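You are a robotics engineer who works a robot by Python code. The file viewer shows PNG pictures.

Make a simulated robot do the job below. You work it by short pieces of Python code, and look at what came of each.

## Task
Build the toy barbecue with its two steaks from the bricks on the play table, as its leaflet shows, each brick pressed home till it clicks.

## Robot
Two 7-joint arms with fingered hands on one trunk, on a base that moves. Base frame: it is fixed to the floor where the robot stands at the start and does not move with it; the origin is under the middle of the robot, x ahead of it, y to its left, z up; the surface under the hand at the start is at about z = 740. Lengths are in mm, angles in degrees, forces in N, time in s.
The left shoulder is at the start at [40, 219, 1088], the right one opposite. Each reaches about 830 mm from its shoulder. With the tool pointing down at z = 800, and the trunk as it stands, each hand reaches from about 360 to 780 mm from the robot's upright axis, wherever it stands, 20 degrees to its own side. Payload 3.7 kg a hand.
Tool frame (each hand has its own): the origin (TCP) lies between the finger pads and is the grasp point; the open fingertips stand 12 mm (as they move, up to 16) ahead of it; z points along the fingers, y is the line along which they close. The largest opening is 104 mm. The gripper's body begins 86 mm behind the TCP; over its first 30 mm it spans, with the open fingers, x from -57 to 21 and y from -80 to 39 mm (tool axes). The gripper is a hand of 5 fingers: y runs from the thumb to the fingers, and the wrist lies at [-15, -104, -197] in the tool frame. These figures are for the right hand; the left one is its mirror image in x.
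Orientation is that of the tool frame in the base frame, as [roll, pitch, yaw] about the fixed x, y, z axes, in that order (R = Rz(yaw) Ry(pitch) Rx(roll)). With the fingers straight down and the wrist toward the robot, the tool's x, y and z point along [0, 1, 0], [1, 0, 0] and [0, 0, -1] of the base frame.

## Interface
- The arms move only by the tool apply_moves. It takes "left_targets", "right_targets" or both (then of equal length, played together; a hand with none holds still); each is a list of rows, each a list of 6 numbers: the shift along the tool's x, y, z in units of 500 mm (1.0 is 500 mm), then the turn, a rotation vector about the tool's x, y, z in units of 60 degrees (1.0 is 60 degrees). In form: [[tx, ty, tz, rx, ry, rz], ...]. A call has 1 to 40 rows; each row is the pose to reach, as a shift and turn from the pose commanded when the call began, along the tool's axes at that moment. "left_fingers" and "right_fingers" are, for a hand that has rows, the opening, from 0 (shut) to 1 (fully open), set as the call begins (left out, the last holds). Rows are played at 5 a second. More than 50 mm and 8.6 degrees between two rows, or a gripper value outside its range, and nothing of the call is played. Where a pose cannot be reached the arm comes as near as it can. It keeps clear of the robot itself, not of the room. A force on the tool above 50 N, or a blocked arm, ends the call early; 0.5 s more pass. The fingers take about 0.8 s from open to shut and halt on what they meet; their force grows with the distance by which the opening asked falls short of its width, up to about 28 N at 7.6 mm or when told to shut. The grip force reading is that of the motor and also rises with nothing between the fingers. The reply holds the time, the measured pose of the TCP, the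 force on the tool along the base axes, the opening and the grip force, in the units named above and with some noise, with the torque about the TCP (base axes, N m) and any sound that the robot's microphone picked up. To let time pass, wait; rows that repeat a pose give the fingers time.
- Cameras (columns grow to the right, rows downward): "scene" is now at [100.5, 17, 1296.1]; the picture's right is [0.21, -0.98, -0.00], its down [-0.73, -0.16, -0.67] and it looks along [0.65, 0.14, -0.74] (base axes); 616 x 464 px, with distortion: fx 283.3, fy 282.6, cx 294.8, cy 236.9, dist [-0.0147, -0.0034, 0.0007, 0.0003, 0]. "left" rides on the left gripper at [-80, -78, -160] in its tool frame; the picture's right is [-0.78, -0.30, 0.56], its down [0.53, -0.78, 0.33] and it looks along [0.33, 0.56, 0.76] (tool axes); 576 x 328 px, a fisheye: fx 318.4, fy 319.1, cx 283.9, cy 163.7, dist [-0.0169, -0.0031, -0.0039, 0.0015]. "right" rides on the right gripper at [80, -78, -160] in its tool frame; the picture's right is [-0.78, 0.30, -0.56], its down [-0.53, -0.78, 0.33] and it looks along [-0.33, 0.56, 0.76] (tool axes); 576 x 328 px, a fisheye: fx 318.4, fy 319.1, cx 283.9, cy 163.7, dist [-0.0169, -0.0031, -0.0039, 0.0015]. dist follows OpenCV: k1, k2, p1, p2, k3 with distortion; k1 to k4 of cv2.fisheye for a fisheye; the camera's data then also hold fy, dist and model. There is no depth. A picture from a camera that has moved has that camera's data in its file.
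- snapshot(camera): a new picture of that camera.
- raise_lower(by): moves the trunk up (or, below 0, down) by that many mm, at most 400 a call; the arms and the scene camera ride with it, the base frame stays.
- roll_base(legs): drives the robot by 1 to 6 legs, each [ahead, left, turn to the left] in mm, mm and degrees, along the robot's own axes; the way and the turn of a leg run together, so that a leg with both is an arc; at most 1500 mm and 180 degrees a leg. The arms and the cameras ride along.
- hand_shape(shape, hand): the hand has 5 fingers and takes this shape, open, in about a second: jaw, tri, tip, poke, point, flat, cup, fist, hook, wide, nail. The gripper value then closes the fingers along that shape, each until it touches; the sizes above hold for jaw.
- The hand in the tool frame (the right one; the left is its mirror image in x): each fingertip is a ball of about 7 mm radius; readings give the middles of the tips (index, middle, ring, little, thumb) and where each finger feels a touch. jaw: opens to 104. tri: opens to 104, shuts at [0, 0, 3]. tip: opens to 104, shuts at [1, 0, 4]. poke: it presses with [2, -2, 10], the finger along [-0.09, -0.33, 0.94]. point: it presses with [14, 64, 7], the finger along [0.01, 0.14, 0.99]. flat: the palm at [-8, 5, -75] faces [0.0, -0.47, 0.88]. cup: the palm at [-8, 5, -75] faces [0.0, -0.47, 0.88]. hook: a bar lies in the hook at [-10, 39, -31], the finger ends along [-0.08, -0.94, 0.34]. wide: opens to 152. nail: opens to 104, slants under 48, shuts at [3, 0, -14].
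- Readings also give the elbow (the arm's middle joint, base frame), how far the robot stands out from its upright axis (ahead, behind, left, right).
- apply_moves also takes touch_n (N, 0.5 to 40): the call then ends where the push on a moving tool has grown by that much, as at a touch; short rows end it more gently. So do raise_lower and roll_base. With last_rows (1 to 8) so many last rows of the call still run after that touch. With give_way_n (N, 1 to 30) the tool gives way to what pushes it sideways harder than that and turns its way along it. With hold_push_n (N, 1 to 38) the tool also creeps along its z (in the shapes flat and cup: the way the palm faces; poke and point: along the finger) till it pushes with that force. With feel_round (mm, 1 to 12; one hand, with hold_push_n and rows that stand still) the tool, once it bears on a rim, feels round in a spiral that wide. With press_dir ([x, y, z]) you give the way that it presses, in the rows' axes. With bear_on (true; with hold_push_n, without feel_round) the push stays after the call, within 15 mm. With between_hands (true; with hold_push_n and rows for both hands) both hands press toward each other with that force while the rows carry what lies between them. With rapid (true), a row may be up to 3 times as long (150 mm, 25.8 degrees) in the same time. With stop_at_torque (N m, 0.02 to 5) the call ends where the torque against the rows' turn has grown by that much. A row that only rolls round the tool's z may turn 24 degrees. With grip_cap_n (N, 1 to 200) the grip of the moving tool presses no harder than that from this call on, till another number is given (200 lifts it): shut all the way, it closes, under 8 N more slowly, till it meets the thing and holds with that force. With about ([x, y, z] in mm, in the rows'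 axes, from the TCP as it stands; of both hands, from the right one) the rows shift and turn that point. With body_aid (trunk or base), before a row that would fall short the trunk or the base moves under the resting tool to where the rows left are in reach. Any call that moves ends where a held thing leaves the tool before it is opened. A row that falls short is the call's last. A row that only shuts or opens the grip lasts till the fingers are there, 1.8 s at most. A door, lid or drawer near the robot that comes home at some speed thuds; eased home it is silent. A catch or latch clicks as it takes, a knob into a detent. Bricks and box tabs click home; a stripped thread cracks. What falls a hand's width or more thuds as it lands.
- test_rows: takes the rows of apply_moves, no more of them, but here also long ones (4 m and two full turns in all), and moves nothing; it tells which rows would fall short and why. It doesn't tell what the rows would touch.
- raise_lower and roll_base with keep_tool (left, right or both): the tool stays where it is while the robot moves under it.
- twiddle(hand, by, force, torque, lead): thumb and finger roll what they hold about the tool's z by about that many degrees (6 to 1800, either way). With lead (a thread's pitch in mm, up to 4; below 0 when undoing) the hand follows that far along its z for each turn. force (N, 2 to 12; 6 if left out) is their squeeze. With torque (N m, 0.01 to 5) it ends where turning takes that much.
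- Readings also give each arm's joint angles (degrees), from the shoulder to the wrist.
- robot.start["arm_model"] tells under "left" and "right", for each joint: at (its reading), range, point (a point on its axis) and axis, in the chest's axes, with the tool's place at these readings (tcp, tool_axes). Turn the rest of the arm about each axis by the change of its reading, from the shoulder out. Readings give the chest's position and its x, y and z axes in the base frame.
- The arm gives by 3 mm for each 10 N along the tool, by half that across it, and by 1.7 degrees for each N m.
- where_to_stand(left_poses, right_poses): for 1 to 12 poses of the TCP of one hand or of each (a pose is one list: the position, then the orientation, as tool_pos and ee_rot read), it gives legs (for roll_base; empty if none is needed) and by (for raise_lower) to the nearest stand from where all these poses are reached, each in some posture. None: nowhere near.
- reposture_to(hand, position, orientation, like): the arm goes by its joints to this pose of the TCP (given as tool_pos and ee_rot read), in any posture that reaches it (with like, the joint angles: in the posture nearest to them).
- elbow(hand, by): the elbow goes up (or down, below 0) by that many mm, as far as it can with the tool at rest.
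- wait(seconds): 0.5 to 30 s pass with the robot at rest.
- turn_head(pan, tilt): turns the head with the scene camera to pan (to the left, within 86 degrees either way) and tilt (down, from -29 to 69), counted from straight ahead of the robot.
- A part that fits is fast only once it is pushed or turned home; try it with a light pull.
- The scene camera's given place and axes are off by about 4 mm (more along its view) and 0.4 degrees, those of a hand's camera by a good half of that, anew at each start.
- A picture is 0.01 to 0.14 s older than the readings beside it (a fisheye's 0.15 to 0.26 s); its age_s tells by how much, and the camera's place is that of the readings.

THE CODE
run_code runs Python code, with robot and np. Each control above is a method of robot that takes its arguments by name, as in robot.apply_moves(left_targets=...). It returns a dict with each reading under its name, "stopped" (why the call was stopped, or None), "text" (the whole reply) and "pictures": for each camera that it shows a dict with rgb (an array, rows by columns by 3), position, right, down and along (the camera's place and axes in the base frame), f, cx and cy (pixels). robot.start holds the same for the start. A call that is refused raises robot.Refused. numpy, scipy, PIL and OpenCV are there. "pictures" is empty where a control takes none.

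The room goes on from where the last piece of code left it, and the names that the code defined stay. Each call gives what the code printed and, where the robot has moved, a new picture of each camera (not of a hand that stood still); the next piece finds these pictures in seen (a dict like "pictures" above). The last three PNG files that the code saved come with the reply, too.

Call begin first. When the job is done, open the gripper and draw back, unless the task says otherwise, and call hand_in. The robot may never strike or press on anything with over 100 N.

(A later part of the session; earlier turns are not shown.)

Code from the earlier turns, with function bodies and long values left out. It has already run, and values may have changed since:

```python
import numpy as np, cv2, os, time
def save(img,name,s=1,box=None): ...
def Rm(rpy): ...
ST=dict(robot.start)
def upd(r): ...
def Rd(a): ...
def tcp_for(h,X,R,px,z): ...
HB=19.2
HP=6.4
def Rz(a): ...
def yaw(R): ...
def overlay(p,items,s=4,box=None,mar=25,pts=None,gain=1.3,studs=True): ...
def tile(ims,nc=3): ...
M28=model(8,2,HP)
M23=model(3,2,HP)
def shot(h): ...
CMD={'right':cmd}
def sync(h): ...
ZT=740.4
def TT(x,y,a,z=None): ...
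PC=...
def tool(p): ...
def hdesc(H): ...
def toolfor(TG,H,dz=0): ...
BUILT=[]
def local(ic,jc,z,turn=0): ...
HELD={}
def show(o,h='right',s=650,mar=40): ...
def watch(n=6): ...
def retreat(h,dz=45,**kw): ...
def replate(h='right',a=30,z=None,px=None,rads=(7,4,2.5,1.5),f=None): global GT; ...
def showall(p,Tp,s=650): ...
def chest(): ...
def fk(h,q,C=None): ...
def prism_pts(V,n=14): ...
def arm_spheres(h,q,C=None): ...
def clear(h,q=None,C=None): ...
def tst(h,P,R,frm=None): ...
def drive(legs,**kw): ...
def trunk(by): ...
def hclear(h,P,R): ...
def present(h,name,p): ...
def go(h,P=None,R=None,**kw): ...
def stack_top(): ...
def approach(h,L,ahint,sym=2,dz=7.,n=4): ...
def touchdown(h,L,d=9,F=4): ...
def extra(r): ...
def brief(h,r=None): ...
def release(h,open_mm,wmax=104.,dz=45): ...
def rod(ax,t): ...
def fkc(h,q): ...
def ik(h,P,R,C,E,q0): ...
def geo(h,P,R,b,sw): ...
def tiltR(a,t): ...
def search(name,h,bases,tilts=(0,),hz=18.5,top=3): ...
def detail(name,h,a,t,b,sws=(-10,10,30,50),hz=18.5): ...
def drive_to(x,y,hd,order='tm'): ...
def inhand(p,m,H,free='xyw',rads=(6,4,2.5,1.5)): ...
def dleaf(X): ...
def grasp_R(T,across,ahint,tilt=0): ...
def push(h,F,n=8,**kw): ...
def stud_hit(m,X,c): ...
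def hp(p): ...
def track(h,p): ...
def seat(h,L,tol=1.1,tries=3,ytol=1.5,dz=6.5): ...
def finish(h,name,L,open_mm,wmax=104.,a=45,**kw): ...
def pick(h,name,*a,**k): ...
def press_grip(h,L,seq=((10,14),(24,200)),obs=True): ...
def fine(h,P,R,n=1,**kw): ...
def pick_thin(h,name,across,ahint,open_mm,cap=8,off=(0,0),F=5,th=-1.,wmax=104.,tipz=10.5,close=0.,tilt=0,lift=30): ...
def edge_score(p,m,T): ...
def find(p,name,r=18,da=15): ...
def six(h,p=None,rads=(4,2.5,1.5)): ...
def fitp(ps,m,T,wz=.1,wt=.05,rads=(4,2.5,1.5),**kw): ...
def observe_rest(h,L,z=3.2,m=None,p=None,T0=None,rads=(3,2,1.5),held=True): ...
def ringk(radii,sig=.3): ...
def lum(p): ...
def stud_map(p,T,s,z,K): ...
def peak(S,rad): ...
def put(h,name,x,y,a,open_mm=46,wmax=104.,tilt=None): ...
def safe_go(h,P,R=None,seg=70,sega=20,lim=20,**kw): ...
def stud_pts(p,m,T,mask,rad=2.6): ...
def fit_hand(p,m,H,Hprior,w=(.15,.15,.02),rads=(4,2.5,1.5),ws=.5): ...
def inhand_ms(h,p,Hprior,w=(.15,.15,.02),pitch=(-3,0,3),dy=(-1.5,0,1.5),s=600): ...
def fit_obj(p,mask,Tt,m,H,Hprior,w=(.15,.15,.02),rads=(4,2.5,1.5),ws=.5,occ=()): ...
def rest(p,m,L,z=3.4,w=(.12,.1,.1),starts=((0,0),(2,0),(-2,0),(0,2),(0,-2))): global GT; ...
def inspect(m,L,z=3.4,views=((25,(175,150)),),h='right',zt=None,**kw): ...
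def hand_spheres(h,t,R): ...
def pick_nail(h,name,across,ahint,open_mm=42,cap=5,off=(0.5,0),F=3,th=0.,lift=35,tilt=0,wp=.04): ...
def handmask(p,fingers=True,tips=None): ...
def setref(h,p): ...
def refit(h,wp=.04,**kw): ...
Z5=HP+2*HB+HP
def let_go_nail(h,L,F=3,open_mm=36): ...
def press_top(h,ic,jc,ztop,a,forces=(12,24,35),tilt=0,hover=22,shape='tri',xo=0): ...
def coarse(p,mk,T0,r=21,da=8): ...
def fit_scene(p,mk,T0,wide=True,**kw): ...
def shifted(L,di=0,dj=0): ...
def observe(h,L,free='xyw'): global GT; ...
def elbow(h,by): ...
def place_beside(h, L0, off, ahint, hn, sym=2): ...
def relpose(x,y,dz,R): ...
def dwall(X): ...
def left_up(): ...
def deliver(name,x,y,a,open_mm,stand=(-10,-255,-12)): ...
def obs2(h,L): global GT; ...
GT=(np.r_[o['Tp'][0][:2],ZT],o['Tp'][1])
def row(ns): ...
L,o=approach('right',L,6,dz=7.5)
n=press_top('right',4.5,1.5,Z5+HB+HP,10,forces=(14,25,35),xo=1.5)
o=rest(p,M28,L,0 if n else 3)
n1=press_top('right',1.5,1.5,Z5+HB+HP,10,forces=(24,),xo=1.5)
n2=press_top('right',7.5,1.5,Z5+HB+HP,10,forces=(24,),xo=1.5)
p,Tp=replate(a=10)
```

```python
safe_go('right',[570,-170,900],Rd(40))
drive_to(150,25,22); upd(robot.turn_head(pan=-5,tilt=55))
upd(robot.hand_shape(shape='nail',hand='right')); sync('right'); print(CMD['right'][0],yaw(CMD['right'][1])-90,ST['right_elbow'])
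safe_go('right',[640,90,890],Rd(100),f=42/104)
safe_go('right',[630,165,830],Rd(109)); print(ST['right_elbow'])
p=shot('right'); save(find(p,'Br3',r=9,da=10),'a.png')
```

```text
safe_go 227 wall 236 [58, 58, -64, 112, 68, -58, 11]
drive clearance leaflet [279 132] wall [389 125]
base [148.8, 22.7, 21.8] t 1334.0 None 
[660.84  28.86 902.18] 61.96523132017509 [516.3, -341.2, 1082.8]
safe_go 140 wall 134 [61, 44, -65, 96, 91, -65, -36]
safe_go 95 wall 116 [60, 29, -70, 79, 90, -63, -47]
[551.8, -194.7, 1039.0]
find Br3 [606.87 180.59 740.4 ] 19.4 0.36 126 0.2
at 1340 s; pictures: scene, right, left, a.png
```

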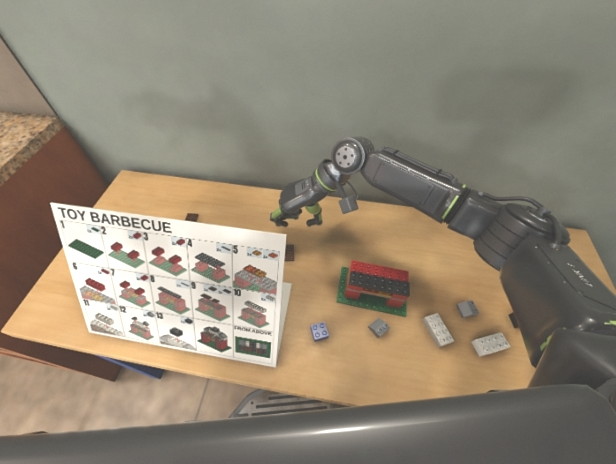

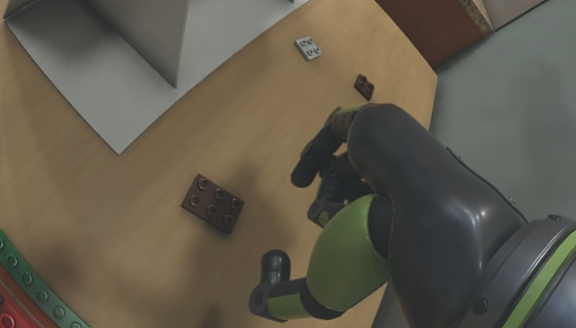

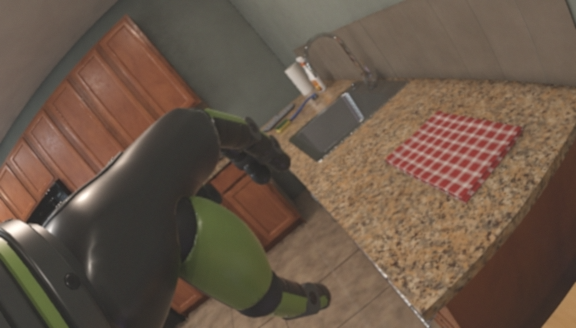

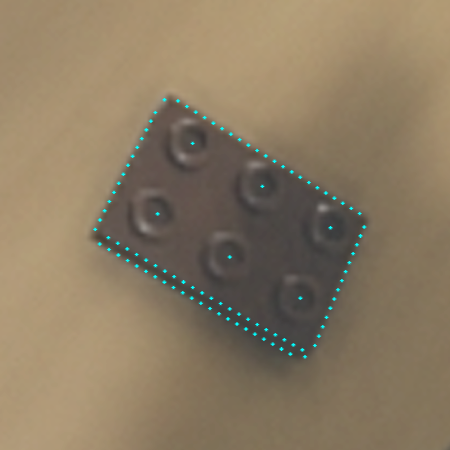

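```python
ok,ims=pick_nail('right','Br3','y',109)
print(ok,clear('right'),ST['right_elbow'])
if ok:
    go('right',f=0,grip_cap_n=7,hold=2); ims.append(refit('right')); print(hdesc(HELD['right'][1]))
save(tile([cv2.resize(i,(400,400)) for i in ims]),'a.png')
```

```text
grasp [607.82 180.92 733.8 ] 109.4 (63, 137)
safe_go 83 wall 137 [55, 25, -71, 76, 86, -58, -50]
  seen Br3 [-2.43  1.01  0.  ] 0.0 78 153 0.11
  seen Br3 [ 0.71 -0.21  0.  ] -0.0 81 152 0.11
right t 1346.2 pos [605.4, 181.1, 732.7] rot [180.0, 0.1, -160.5] F [0.2, 0.1, 0.7] w 42.8 g 0.1 TOUCH
    right_touch: [[5.4, 24.8, -8.2], -, -, -, -]
  seen Br3 [0.94 0.41 0.  ] -0.3 58 146 0.05
 push 3 z [606.1, 182.0, 732.9] 733.4 F [-0.7, -0.2, 3.8] T [0.1, 0.01, 0.03]  right_touch: [[5.2, 24.1, -5.9], -, -, -, -]
 push 3 z [606.5, 181.0, 733.8] 732.9 F [-0.5, -1.6, 3.0] T [0.0, 0.01, -0.03]  right_touch: [[0.5, 14.3, -9.5], -, -, -, [0.2, -16.9, -9.8]]
26.4 5.0
right t 1352.6 pos [605.0, 180.5, 766.7] rot [-179.6, 0.2, -160.9] F [-0.2, 0.4, -0.2] w 26.2 g 4.9 
    right_touch: [[1.2, 14.9, -9.9], -, -, -, [-0.3, -15.8, -8.9]]
  39.2 [ 0.83 -1.43 -6.79] tilt in tool [ 0.03 -2.25 -0.96] {'n': 75, 'med': 0.21, 'studs': 2, 'se': 1.2}
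  39.2 [ 0.83 -1.43 -6.8 ] tilt in tool [ 0.04 -2.3  -0.92] {'n': 73, 'med': 0.21, 'studs': 2, 'se': 1.15}
True (77, 24, 142) [534.4, -180.8, 1005.1]
right t 1353.3 pos [604.9, 180.6, 766.5] rot [-179.7, 0.3, -160.9] F [0.7, 0.3, 0.2] w 26.1 g 6.7 
    right_touch: [[-0.4, 14.3, -10.1], -, -, -, [-0.5, -17.1, -9.1]]
  40.4 [ 0.77 -1.42 -6.93] tilt in tool [ 0.02 -1.07  0.69] {'n': 74, 'med': 0.21, 'studs': 2, 'se': 0.85}
('H', array([ 0.77, -1.42, -6.93]), array([   0.19,   -3.13, -179.68]))
at 1353 s; pictures: scene, right, a.png
```

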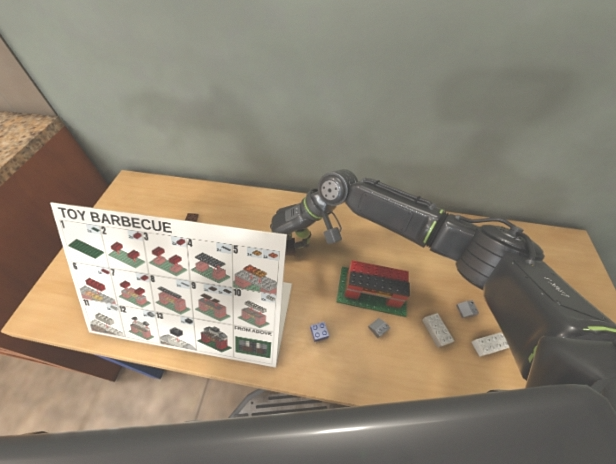

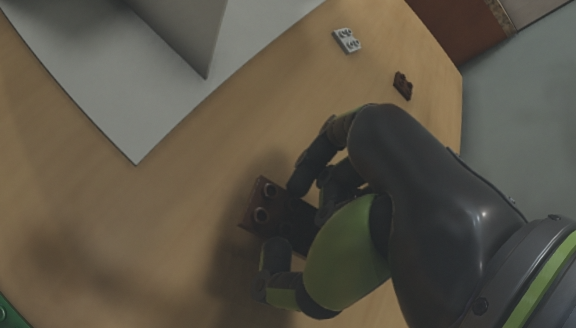

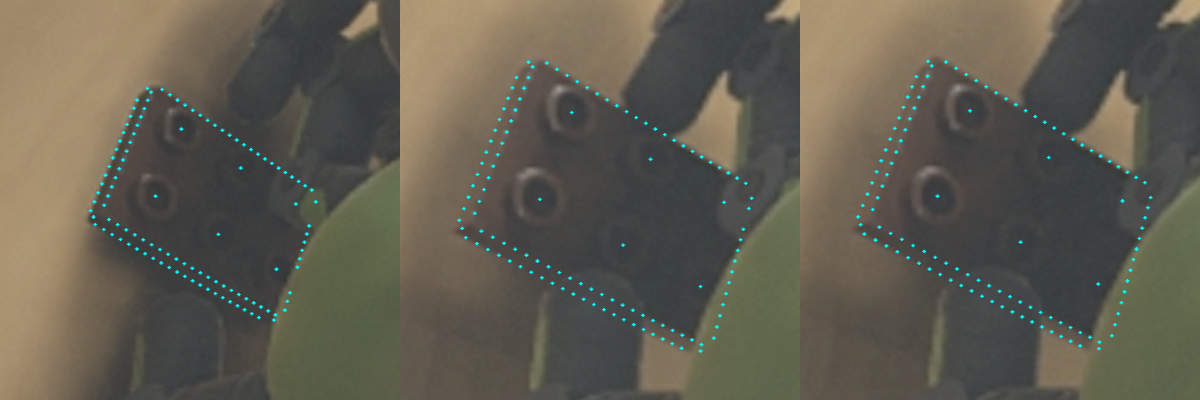

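```python
safe_go('right',[625,150,870],Rd(100),step=15); safe_go('right',[670,40,890],Rd(45),step=20)
drive_to(85,20,0); upd(robot.turn_head(pan=-8,tilt=56)); print(CMD['right'][0],yaw(CMD['right'][1])-90,ST['right_elbow'],ST['right_grip_width'])
safe_go('right',[620,-150,880],tiltR(8,3),step=20)
im=refit('right'); print(hdesc(HELD['right'][1])); setref('right',shot('right')); save(im,'a.png',1.5)
```

```text
safe_go 74 wall 142 [61, 35, -67, 91, 84, -63, -31]
safe_go 89 wall 114 [53, 53, -61, 114, 50, -65, 34]
drive clearance leaflet [247 104] wall [370 114]
base [84.8, 23.4, 0.2] t 1362.7 None right_touch: [[-0.1, 14.8, -9.1], -, -, -, [-0.7, -17.1, -9.7]]
[ 574.3  -154.78  889.51] 23.51245338663557 [296.6, -438.2, 1059.7] 26.1
safe_go 209 wall 190 [54, 45, -60, 104, 42, -70, 47]
  59.9 [ 0.65 -1.73 -7.19] tilt in tool [-0.19 -2.45  0.41] {'n': 60, 'med': 0.07, 'studs': 2, 'se': 0.24}
('H', array([ 0.65, -1.73, -7.19]), array([  0.38,  -5.58, 179.9 ]))
at 1365 s; pictures: scene, right, left, a.png
```

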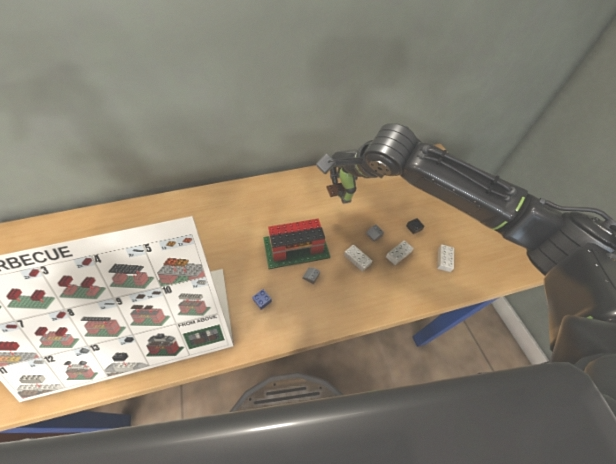

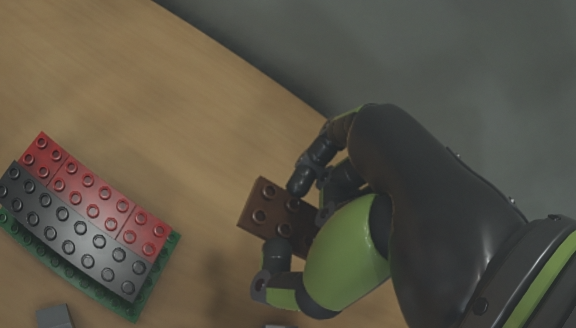

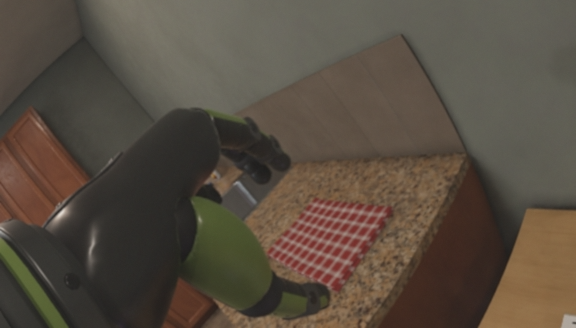

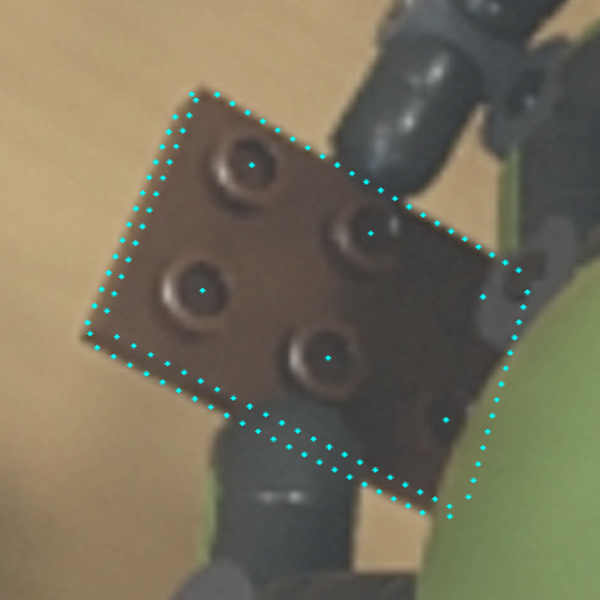

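```python
L,o=approach('right',local(3,1.5,Z5+HB+HP),5,dz=7.)
ok,o=seat('right',L,tol=1.0); print(ok)
save(show(o),'a.png')
```

```text
target [546.27 -21.96 809.97] [-179.63   -5.58   94.71] (72, 247)
  err [-0.4  -0.36 14.4 ] yaw 1.1 ncc 0.84 | plate [562.9 -45.9 740.9] -85.6 (478, 11) 0.24
  err [0.19 0.65 7.63] yaw -0.2 ncc 0.85 | plate [562.8 -44.4 740.9] -85.8 (471, 12) 0.22
  err [0.24 0.67 7.32] yaw -0.3 ncc 0.85 | plate [562.6 -44.3 740.7] -85.7 (465, 14) 0.23
  err [-0.05 -0.46  7.35] yaw 0.3 ncc 0.84 | plate [563.2 -44.9 740.8] -85.7 (464, 11) 0.23
right t 1372.4 pos [546.5, -22.4, 815.5] rot [-179.6, -5.4, 94.0] F [0.0, -0.2, 0.3] w 26.1 g 6.7 TOUCH
    right_touch: [[-0.6, 15.3, -8.8], -, -, -, [0.3, -16.9, -8.9]]
  err [ 1.15 -0.57  6.  ] yaw 1.1 ncc 0.82 | plate [563.7 -45.7 741.4] -85.6 (470, 9) 0.28
  err [-0.23 -0.84  7.64] yaw 1.2 ncc 0.86 | plate [564.1 -45.6 741.1] -85.7 (498, 10) 0.28
  err [0.73 0.37 8.  ] yaw 0.3 ncc 0.87 | plate [562.7 -44.9 741.1] -85.8 (501, 12) 0.31
  err [-0.27  0.43  7.11] yaw -0.3 ncc 0.88 | plate [562.6 -45.2 741.1] -85.7 (486, 12) 0.3
right t 1376.0 pos [546.8, -23.3, 814.9] rot [-179.8, -5.9, 92.6] F [0.4, -0.2, 1.5] w 26.5 g 7.3 TOUCH
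    right_touch: [[-1.2, 14.8, -8.8], -, -, -, [-0.9, -16.6, -8.7]]
   coarse shift [-1.5  0. ] -2.0
  err [-0.31  0.17  4.23] yaw 0.4 ncc 0.84 | plate [562.9 -44.9 741.1] -85.9 (491, 11) 0.28
True
at 1376 s; pictures: scene, right, a.png
```

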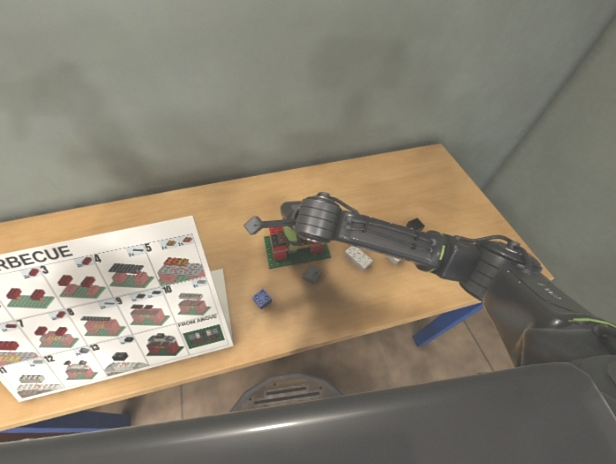

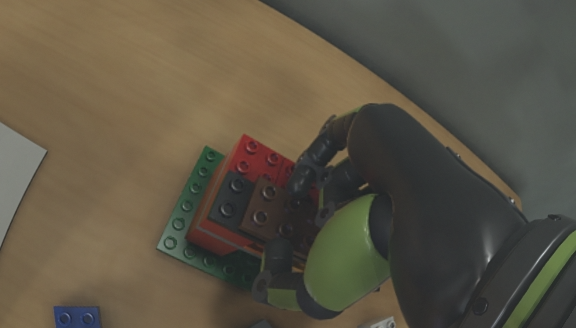

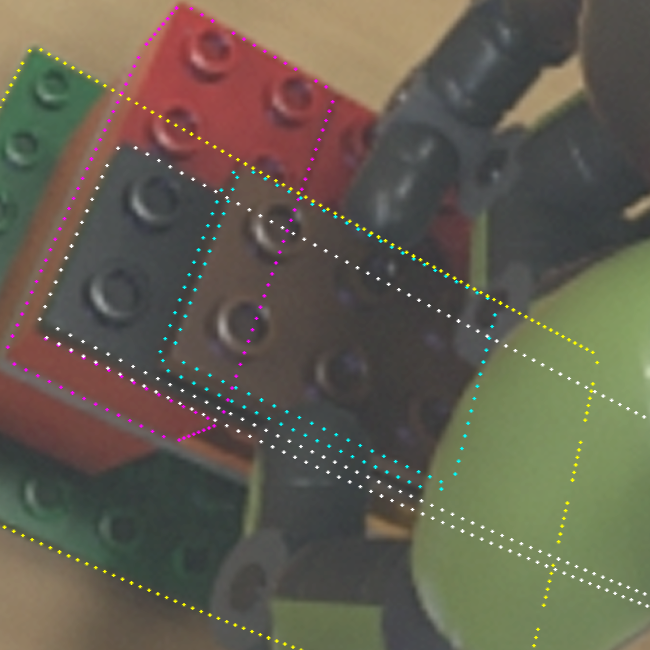

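```python
o=let_go_nail('right',L)
o,ims=inspect(M23,L,z=3.4,views=((15,(175,150)),(55,(165,150)))); save(tile(ims,2),'a.png')
```

```text
push 3 z [546.8, -23.3, 814.8] 814.8 F [0.1, 0.2, 3.4] T [0.0, 0.0, 0.03]  right_touch: [[-0.7, 15.1, -9.0], -, -, -, [-0.7, -15.7, -8.6]]
   coarse shift [-1.5 -1.5] -2.0
  err [-0.36  0.16  4.14] yaw 0.5 ncc 0.84 | plate [563.1 -44.9 741.1] -85.9 (488, 10) 0.27
 push 1.5 z [546.7, -23.5, 814.9] 814.9 F [0.3, 0.0, 1.9] T [0.0, 0.05, 0.07]  right_touch: [[-0.9, 14.8, -9.0], -, -, -, [-0.5, -17.4, -9.6]]
  rest [-0.36  0.15  3.83] rot [ 0.47 -0.11 -0.11] {'n': 129, 'med': 0.18, 'studs': 6, 'se': 0.21} | plate [562.06 -45.37 741.37] -85.64 (0.24, [-0.2, 0.6])
   coarse shift [ 3. -3.] -0.5
  rest [-0.36  0.03  3.41] rot [ 0.37 -0.   -0.16] {'n': 140, 'med': 0.33, 'studs': 6, 'se': 0.29} | plate [563.42 -47.82 740.47] -85.67 (0.2, [0.8, 0.1])
at 1386 s; pictures: scene, right, a.png
```

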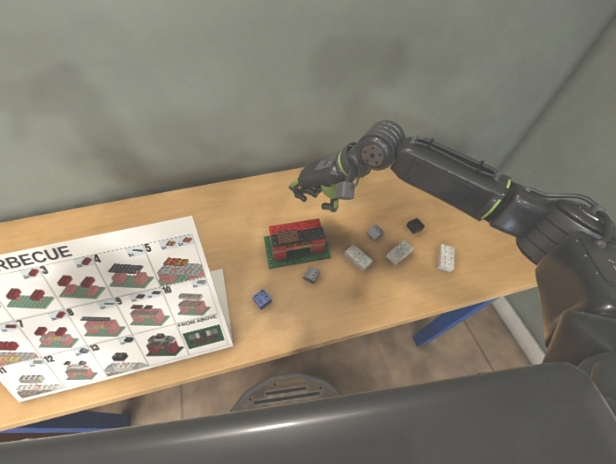

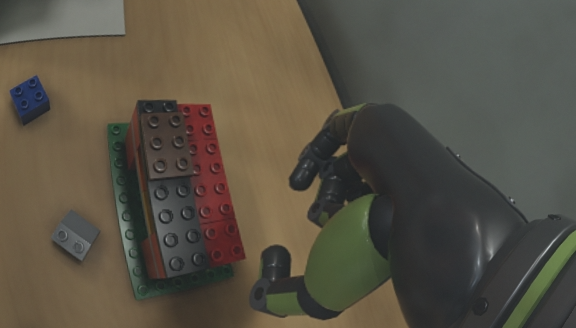

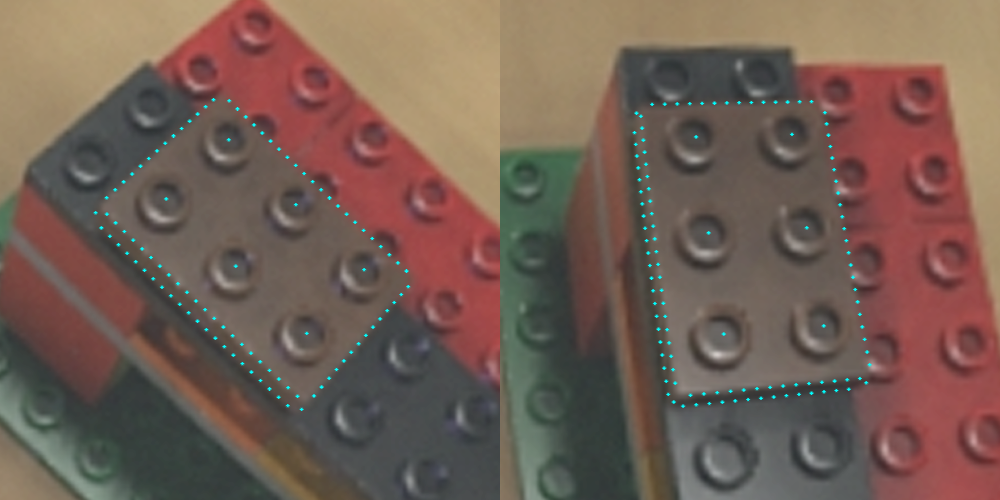

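```python
GT=(np.array([562.7,-46.0,ZT]),GT[1])
n=press_top('right',3,1.5,Z5+HB+2*HP,8,forces=(13,22,32),xo=1.5); print('clicks',n)
go('right',CMD['right'][0]+[0,0,12],q=True); go('right',f=.5,hold=3,q=True)
o,ims=inspect(M23,L,z=0 if n else 3,views=((15,(175,150)),)); save(ims[0],'a.png')
```

```text
right t 1398.7 pos [546.3, -24.8, 837.6] rot [179.7, 0.0, 97.8] F [0.0, -0.6, -0.2] w 0.1 g 28.2 TOUCH
  touch at [2.29 0.06 1.31]
 push 13 z [546.8, -23.3, 833.8] 835.9 F [0.7, -2.3, 12.3] T [-0.01, -0.03, 0.02]  right_touch: [-, [-11.8, -6.1, 0.9], -, -, -]
 push 22 z [547.5, -22.4, 831.4] 831.5 F [1.2, 0.4, 21.6] T [0.03, -0.02, 0.0]  right_touch: [[6.6, 1.4, 2.1], [-10.8, -6.1, -0.2], -, -, -] | heard: click
 push 3 z [545.4, -22.7, 833.3] 831.9 F [1.4, 0.9, 2.9] T [0.02, 0.01, 0.02]  
clicks 1
  rest [-0.49  0.28  0.11] rot [ 0.16 -0.21 -0.1 ] {'n': 132, 'med': 0.18, 'studs': 6, 'se': 0.18} | plate [562.36 -47.37 740.78] -85.31 (0.24, [-0.0, 0.5])
at 1409 s; pictures: scene, right, a.png
```

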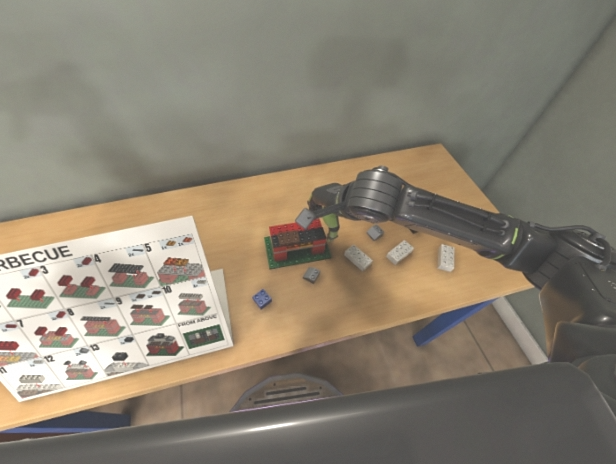

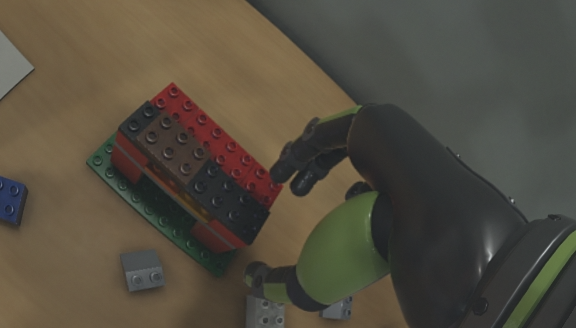

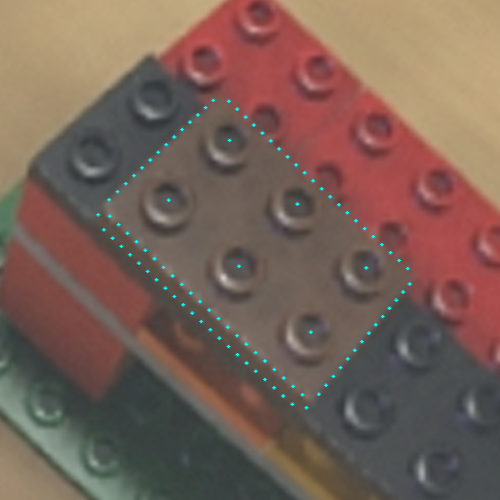

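```python
BUILT.append(('Br3',M23,L))
for h,a in (('left',13),('left',-77),('right',103),('right',13)):
    for t in(0,-6,6): print(h,a,t,[hclear(h,PC['Br2'][1][0]+[0,0,z],tiltR(a,t)) for z in(-6,40,100,160)])
for b in [(112,400,-12,1180),(100,400,-25,1180)]: detail('Br2','left',-77,0,b,sws=(10,30),hz=-6)
for b in [(147,175,50,1180),(147,175,50,1230)]: detail('Br2','right',103,0,b,sws=(10,30,50),hz=-6)
```

```text
left 13 0 [(55, 106), (46, 106), (45, 106), (76, 106)]
left 13 -6 [(53, 107), (45, 107), (42, 107), (73, 107)]
left 13 6 [(57, 106), (47, 106), (47, 106), (78, 106)]
left -77 0 [(90, 108), (99, 108), (80, 108), (90, 108)]
left -77 -6 [(108, 93), (110, 93), (96, 93), (109, 93)]
left -77 6 [(73, 114), (85, 114), (65, 114), (72, 114)]
right 103 0 [(96, 90), (108, 90), (93, 90), (103, 90)]
right 103 -6 [(78, 110), (90, 110), (78, 110), (84, 110)]
right 103 6 [(114, 70), (122, 70), (110, 70), (121, 70)]
right 13 0 [(58, 103), (48, 103), (47, 103), (78, 103)]
right 13 -6 [(56, 103), (46, 103), (46, 103), (77, 103)]
right 13 6 [(59, 102), (51, 102), (48, 102), (77, 102)]
Br2 left -77 0 (112, 400, -12, 1180) hand (90, 108)
  sw 10 arm 108 d 494 E [ 449.  770. 1075.] [ 64.  46. -98.  80. 106. -31. -48.] 0.0
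  sw 30 arm 111 d 494 E [ 478.  747. 1126.] [  80.   41. -124.   80.  135.  -19.  -63.] 0.0
Br2 left -77 0 (100, 400, -25, 1180) hand (90, 108)
  sw 10 arm 114 d 466 E [ 459.  778. 1076.] [ 49.  63. -82.  88.  99. -30. -44.] 0.0
  sw 30 arm 120 d 466 E [ 493.  754. 1131.] [  77.   60. -121.   88.  126.  -16.  -58.] 0.0
Br2 right 103 0 (147, 175, 50, 1180) hand (96, 90)
  sw 10 arm 53 d 520 E [ 635.  126. 1074.] [ 66.  39. -99.  71. 101. -28. -33.] 0.0
  sw 30 arm 74 d 520 E [ 640.  157. 1120.] [  79.   35. -124.   71.  129.  -17.  -46.] 0.0
  sw 50 arm 92 d 520 E [ 630.  197. 1157.] [  85.   31. -137.   71.  162.  -12.  -70.] 0.4
Br2 right 103 0 (147, 175, 50, 1230) hand (96, 90)
  sw 10 arm 72 d 545 E [ 618.  141. 1094.] [ 60.  34. -98.  61. 108. -25. -44.] 0.0
  sw 30 arm 97 d 545 E [ 625.  170. 1131.] [  71.   31. -121.   61.  142.  -16.  -62.] 0.0
  sw 50 arm 113 d 545 E [ 618.  206. 1162.] [  80.   24. -143.   61.   18.   14.   78.] 0.0
at 1409 s; pictures: none, as the robot has not moved
```

```python
safe_go('right',[540,-220,960],Rd(0)); safe_go('right',*relpose(400,-420,-130,Rd(-10)))
drive_to(100,395,-14); upd(robot.turn_head(pan=30,tilt=50)); print(CMD['left'][0],clear('left'),ST['left_joint angles'],clear('right'))
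upd(robot.hand_shape(shape='nail',hand='left')); sync('left')
safe_go('left',[560,740,1130],Rd(-25),f=42/104)
safe_go('left',[640,600,1030],Rd(-70))
safe_go('left',[655,500,835],Rd(-77)); print(ST['left_elbow'])
p=shot('left'); save(find(p,'Br2',r=9,da=10),'a.png')
```

```text
safe_go 193 wall 281 [54, 62, -50, 127, 50, -84, 55]
safe_go 333 wall 358 [54, 97, -43, 122, 77, -68, 41]
drive clearance leaflet [210 245] wall [200 359]
base [99.5, 397.9, -14.1] t 1419.9 None 
[ 473.12  966.64 1262.91] (214, 0, 199) [90.0, 124.4, -45.9, 121.0, 59.1, -78.8, 45.3] (242, 18, 430)
safe_go 212 wall 144 [81, 98, -51, 112, 99, -81, 6]
safe_go 191 wall 84 [77, 70, -62, 94, 107, -75, -33]
safe_go 104 wall 85 [60, 53, -70, 86, 96, -54, -42]
[424.3, 796.3, 1072.2]
find Br2 [632.65 479.82 740.4 ] 13.0 0.35 102 0.24
at 1437 s; pictures: scene, right, left, a.png
```

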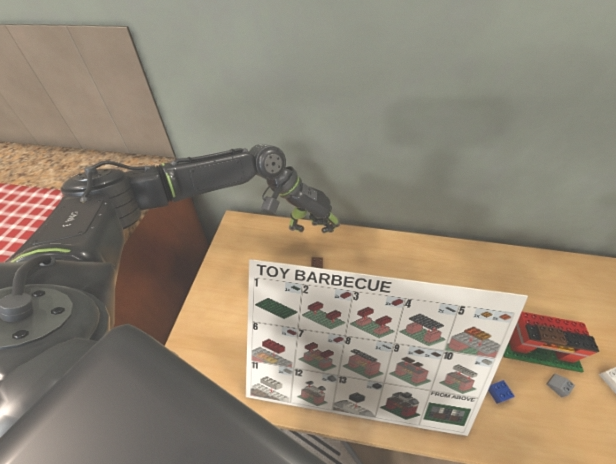

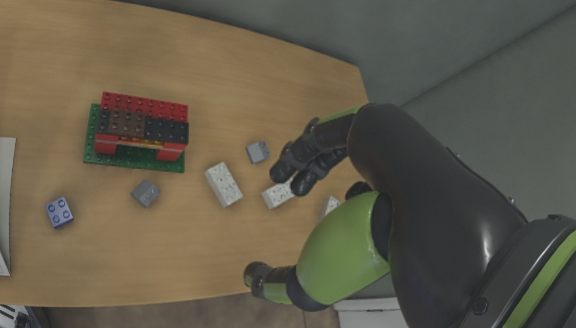

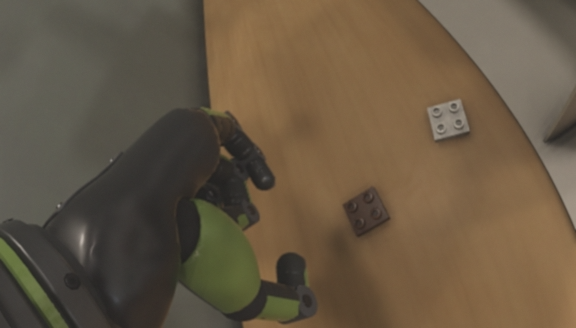

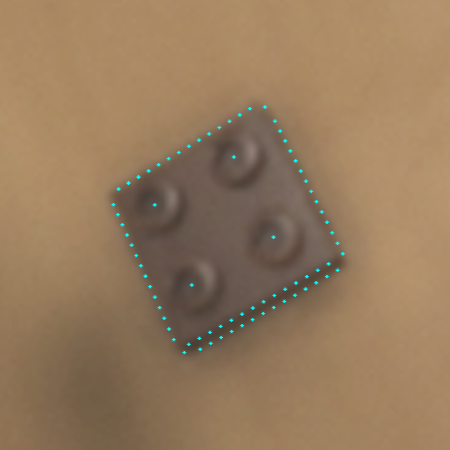

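```python
mk=handmask(p); v=p['rgb'].copy(); v[mk]=v[mk]//2+np.array([100,0,0],np.uint8); save(v,'m.png')
ok,ims=pick_nail('left','Br2','y',-77,off=(-0.5,0))
print(ok,clear('left'),ST['left_elbow'])
if ok:
    go('left',f=0,grip_cap_n=7,hold=2); ims.append(refit('left')); print(hdesc(HELD['left'][1]))
save(tile([cv2.resize(i,(400,400)) for i in ims]),'a.png')
```

```text
grasp [633.63 480.04 733.8 ] -77.0 (93, 107)
safe_go 101 wall 95 [53, 50, -72, 85, 92, -46, -41]
  seen Br2 [ 2.08 -2.47  0.  ] 0.1 69 120 0.07
  seen Br2 [-0.37  2.64  0.  ] -0.1 57 120 0.09
left t 1442.4 pos [636.3, 477.7, 734.0] rot [-179.9, 0.1, 13.1] F [-0.2, -1.5, 1.2] w 42.4 g 0.0 TOUCH
    left_touch: [[-4.9, 24.8, -6.1], -, -, -, -]
  seen Br2 [-0.58  1.03  0.  ] -0.1 39 120 0.06
 push 3 z [635.0, 479.0, 733.5] 732.7 F [-1.2, -0.1, 4.1] T [-0.05, -0.01, 0.0]  left_touch: [[-5.3, 24.3, -7.5], -, -, -, [3.4, -22.6, -6.8]]
 push 3 z [635.0, 479.5, 733.5] 731.9 F [-1.1, -0.1, 2.4] T [-0.03, 0.02, 0.02]  left_touch: [[-1.2, 15.5, -10.3], -, -, -, [-0.9, -17.3, -10.2]]
26.6 4.7
left t 1447.8 pos [636.0, 480.4, 766.9] rot [-179.8, 0.1, 13.1] F [0.3, 0.9, 0.1] w 26.6 g 5.4 
    left_touch: [[-0.1, 14.9, -11.2], -, -, -, [0.1, -16.3, -10.0]]
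  31.9 [-1.36 -0.19 -7.3 ] tilt in tool [0.17 1.73 0.71] {'n': 59, 'med': 0.23, 'studs': 3, 'se': 2.18}
  31.9 [-1.36 -0.19 -7.3 ] tilt in tool [0.17 1.72 0.71] {'n': 59, 'med': 0.23, 'studs': 3, 'se': 2.18}
True (103, 18, 97) [420.4, 780.2, 1044.2]
left t 1448.5 pos [635.8, 480.3, 766.7] rot [-179.8, 0.1, 13.1] F [0.0, -0.6, 0.7] w 26.1 g 7.0 
    left_touch: [[0.7, 14.3, -9.8], -, -, -, [0.7, -16.2, -8.6]]
  32.0 [-1.48 -0.56 -7.27] tilt in tool [-0.04 -0.46  0.42] {'n': 53, 'med': 0.28, 'studs': 3, 'se': 2.13}
('H', array([-1.48, -0.56, -7.27]), array([-0.04, -1.37, -1.23]))
at 1449 s; pictures: scene, left, m.png, a.png
```

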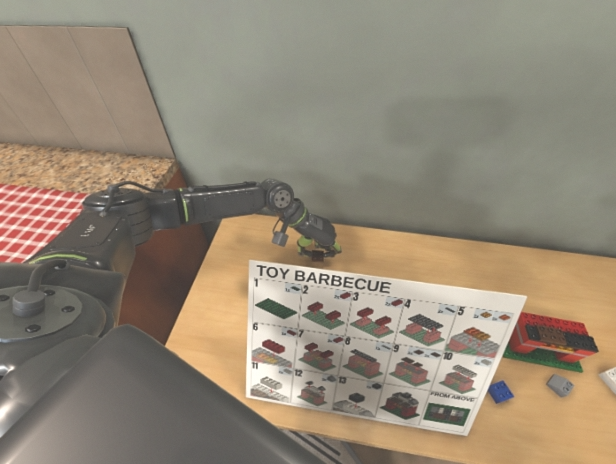

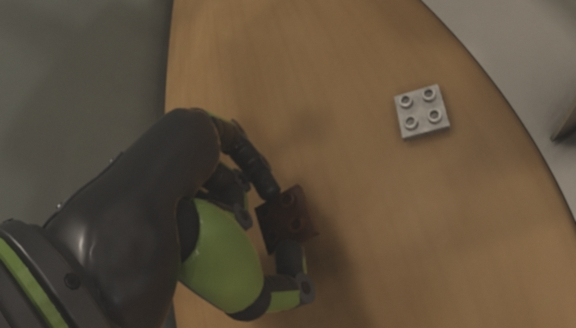

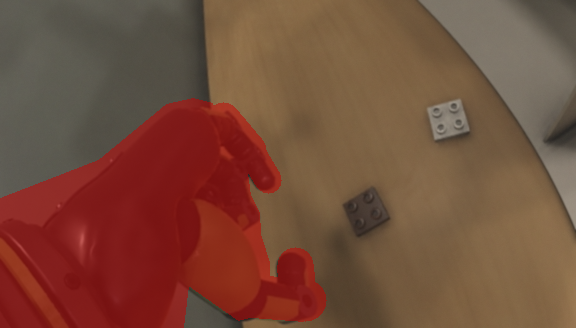

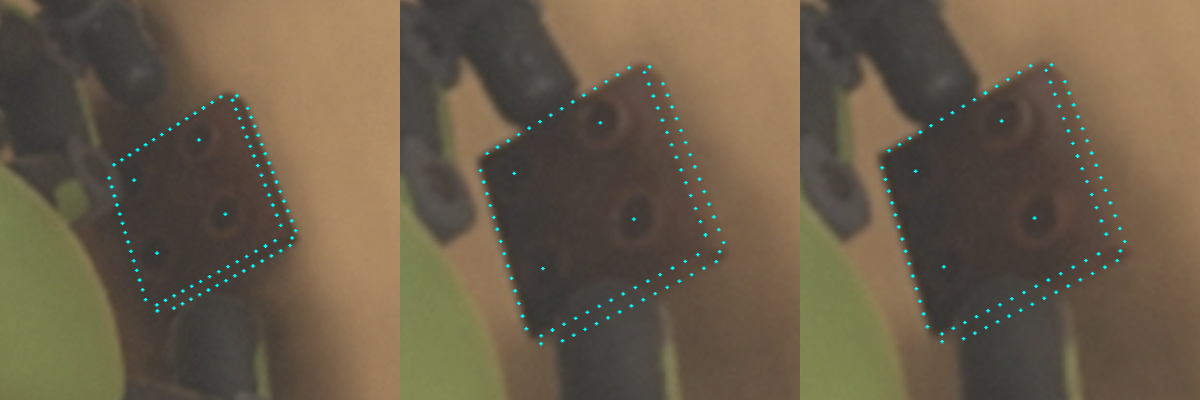

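```python
safe_go('left',[645,560,900],step=20); safe_go('left',[620,660,1090],Rd(-55),step=20)
drive_to(70,-320,-14); upd(robot.turn_head(pan=12,tilt=54)); print(CMD['left'][0],clear('left'),ST['left_grip_width'],ST['right_elbow'],CMD['right'][0])
safe_go('left',[670,-220,960],Rd(-65),step=20); safe_go('left',[685,-270,790],Rd(-70),step=20)
im=refit('left'); print(hdesc(HELD['left'][1])); save(im,'a.png')
```

```text
safe_go 94 wall 89 [62, 63, -66, 92, 103, -61, -44]
safe_go 137 wall 97 [77, 79, -53, 99, 104, -80, -20]
drive clearance leaflet [110 242] wall [ 95 432]
base [72.1, -322.0, -14.1] t 1460.9 None left_touch: [[0.2, 15.0, -9.5], -, -, -, [-0.1, -16.1, -8.5]]
[ 594.5   -62.56 1090.97] (150, 10, 204) 26.3 [-35.4, -844.1, 1199.5] [ 356.66 -825.56 1039.94]
safe_go 69 wall 149 [69, 52, -62, 86, 90, -66, -23]
safe_go 62 wall 143 [58, 38, -66, 67, 89, -52, -40]
  32.6 [-0.22 -1.38 -7.42] tilt in tool [ 0.01  9.48 -1.2 ] {'n': 39, 'med': 0.22, 'studs': 3, 'se': 2.07}
('H', array([-0.22, -1.38, -7.42]), array([  0.08, -10.85,  -0.03]))
at 1470 s; pictures: scene, right, left, a.png
```

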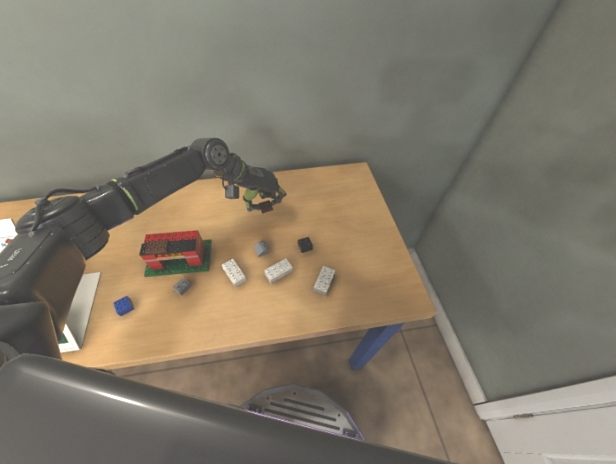

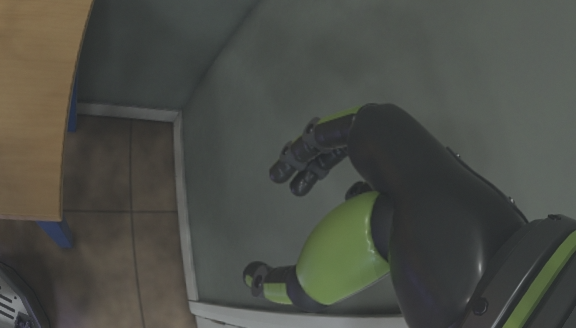

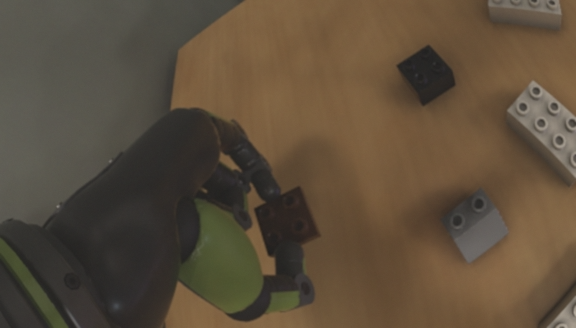

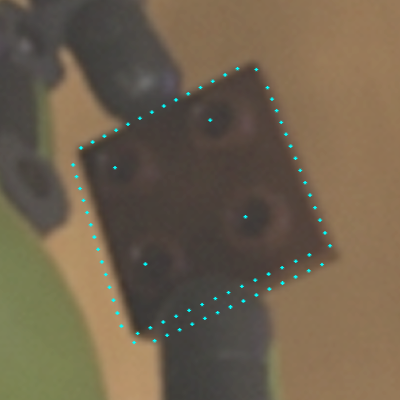

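```python
go('left',[685,-270,748],step=8,hold=2,q=True); r=go('left',[685,-270,728],step=1.5,touch_n=3)
push('left',2,n=5); go('left',f=38/104,hold=5,q=True); retreat('left',40,q=True)
PC['Br2'][1]=TT(685,-270,20); p=shot('left'); save(find(p,'Br2',r=9,da=10),'a.png')
safe_go('left',[660,-240,960],Rd(-55)); safe_go('left',[560,-60,1110],Rd(-20))
```

```text
left t 1474.5 pos [684.8, -272.4, 735.0] rot [-179.8, -0.1, 19.9] F [0.9, 0.3, 0.1] w 25.3 g 7.9 TOUCH
    left_touch: [[0.3, 15.3, -10.0], -, -, -, [0.0, -17.1, -9.2]]
 push 2 z [684.8, -272.3, 734.5] 734.1 F [-0.6, -0.8, 1.1] T [0.03, 0.02, -0.02]  left_touch: [[-0.4, 15.8, -9.0], -, -, -, [-0.4, -17.6, -8.6]]
find Br2 [ 682.48 -273.21  740.4 ] 20.5 0.28 71 0.19
safe_go 61 wall 159 [68, 52, -61, 93, 80, -65, -5]
safe_go 82 wall 236 [77, 86, -48, 118, 87, -83, 26]
at 1487 s; pictures: scene, left, a.png
```

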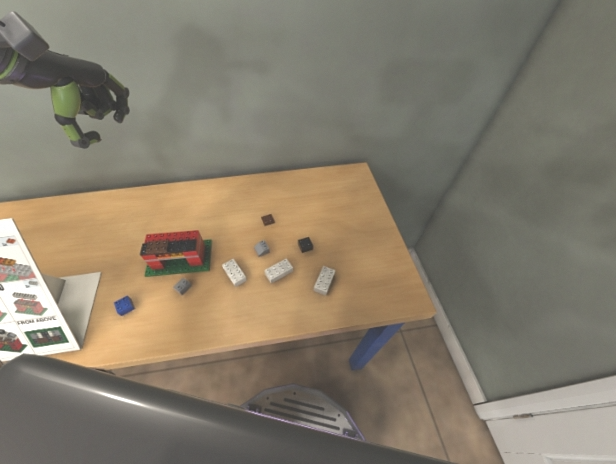

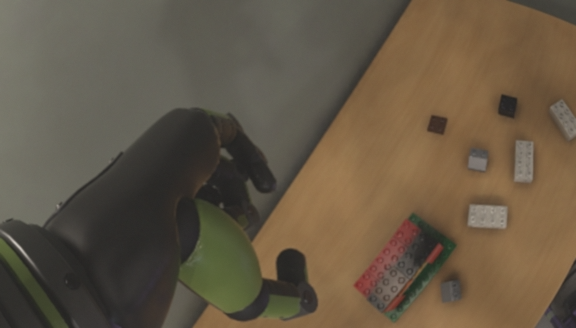

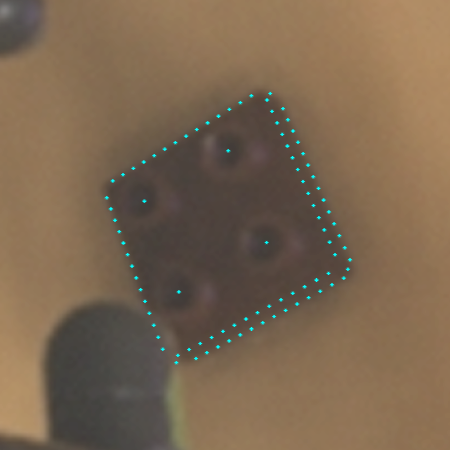

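```python
safe_go('left',*relpose(330,520,30,Rz(30)@Rm([0,-20,0])@Rd(0)))
safe_go('left',*relpose(230,640,100,Rz(55)@Rm([0,-35,0])@Rd(0)))
drive_to(92,18,0); upd(robot.turn_head(pan=-8,tilt=56)); print(CMD['right'][0],ST['right_joint angles'],chest()[0])
upd(robot.hand_shape(shape='nail',hand='right')); sync('right')
R=Rd(20); safe_go('right',[640,-330,920],R,f=42/104); safe_go('right',tcp_for('right',PC['Br2'][1][0],R,(210,170),815),R)
p=shot('right'); save(find(p,'Br2',r=9,da=10),'a.png')
```

```text
safe_go 194 wall 282 [87, 111, -48, 124, 74, -80, 42]
safe_go 219 wall 354 [89, 123, -44, 120, 59, -80, 45]
drive clearance leaflet [259 440] wall [355 356]
base [95.8, 19.7, 0.2] t 1497.6 None 
[ 491.15 -397.11 1041.14] [51.7, 97.8, -40.5, 122.6, 76.9, -67.9, 40.9] [  91.9   23.7 1167.9]
safe_go 402 wall 190 [51, 62, -46, 92, 72, -62, 2]
safe_go 390 wall 175 [43, 55, -48, 82, 66, -50, -2]
find Br2 [ 681.12 -273.2   740.4 ] 20.3 0.48 102 0.08
at 1506 s; pictures: scene, right, left, a.png
```

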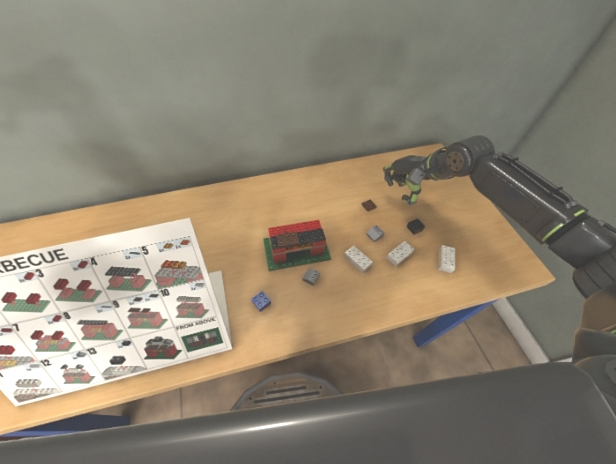

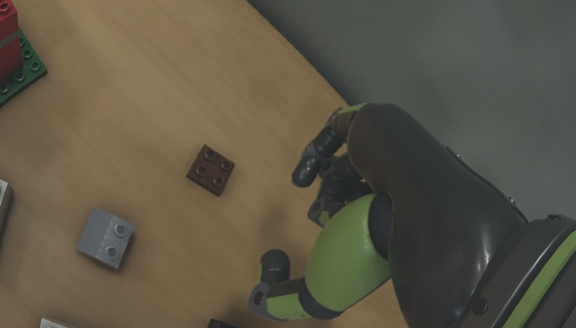

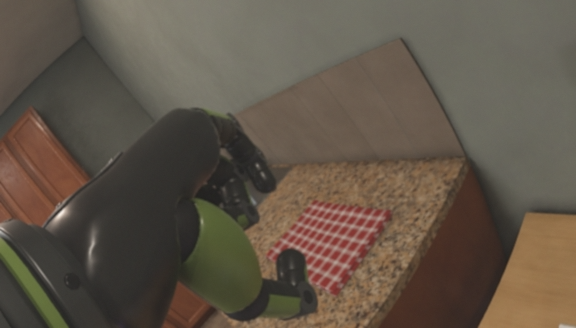

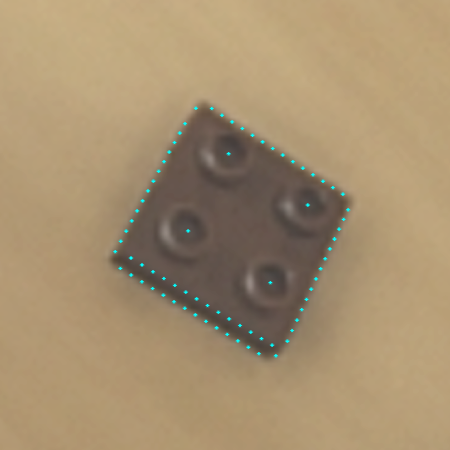

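```python
ok,ims=pick_nail('right','Br2','x',20,off=(1.0,0))
print(ok,clear('right'))
if ok:
    go('right',f=0,grip_cap_n=7,hold=2)
    safe_go('right',[640,-170,870],tiltR(8,2),step=20)
    ims.append(refit('right')); print(hdesc(HELD['right'][1])); setref('right',shot('right'))
save(tile([cv2.resize(i,(400,400)) for i in ims]),'a.png')
```

```text
grasp [ 681.3  -273.67  733.8 ] 20.3 (359, 139)
safe_go 355 wall 141 [46, 45, -53, 74, 61, -47, 0]
  seen Br2 [ 0.3  -0.15  0.  ] 0.0 80 120 0.2
  seen Br2 [ 0.63 -0.03  0.  ] 0.3 83 120 0.21
right t 1512.0 pos [680.4, -274.2, 734.0] rot [179.9, 0.2, 110.2] F [-0.3, 0.4, 1.0] w 42.2 g 0.1 TOUCH
  seen Br2 [0.55 0.03 0.  ] 0.1 78 118 0.04
 push 3 z [680.8, -273.4, 733.2] 734.3 F [-0.6, 1.0, 3.9] T [0.04, -0.04, 0.01]  right_touch: [[5.0, 24.0, -5.7], -, -, -, -]
 push 3 z [680.4, -274.3, 732.0] 734.1 F [-1.1, -0.5, 4.0] T [0.01, 0.01, -0.02]  right_touch: [[2.0, 15.3, -9.4], -, -, -, [-0.2, -17.2, -10.4]]
26.9 5.3
right t 1517.7 pos [679.8, -274.6, 767.2] rot [179.9, 0.2, 110.4] F [-0.3, 0.0, -0.6] w 26.0 g 4.6 
    right_touch: [[1.1, 15.2, -10.3], -, -, -, [0.4, -16.5, -9.2]]
  52.1 [ 1.15 -1.9  -7.39] tilt in tool [ 0.24 -3.72 -0.9 ] {'n': 71, 'med': 0.13, 'studs': 2, 'se': 0.32}
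  52.1 [ 1.15 -1.9  -7.39] tilt in tool [ 0.24 -3.72 -0.9 ] {'n': 71, 'med': 0.13, 'studs': 2, 'se': 0.32}
True (354, 18, 141)
right t 1518.4 pos [679.8, -274.4, 767.1] rot [179.9, 0.2, 110.4] F [0.0, -0.2, 0.2] w 26.5 g 6.8 
    right_touch: [[-0.1, 15.5, -9.9], -, -, -, [0.4, -17.5, -9.0]]
safe_go 230 wall 172 [48, 42, -50, 101, 41, -72, 39]
  57.0 [ 1.51 -2.04 -7.47] tilt in tool [-0.25 -2.34  1.84] {'n': 56, 'med': 0.07, 'studs': 3, 'se': 0.29}
('H', array([ 1.51, -2.04, -7.47]), array([ -5.87,   0.36, -90.89]))
at 1522 s; pictures: scene, right, a.png
```

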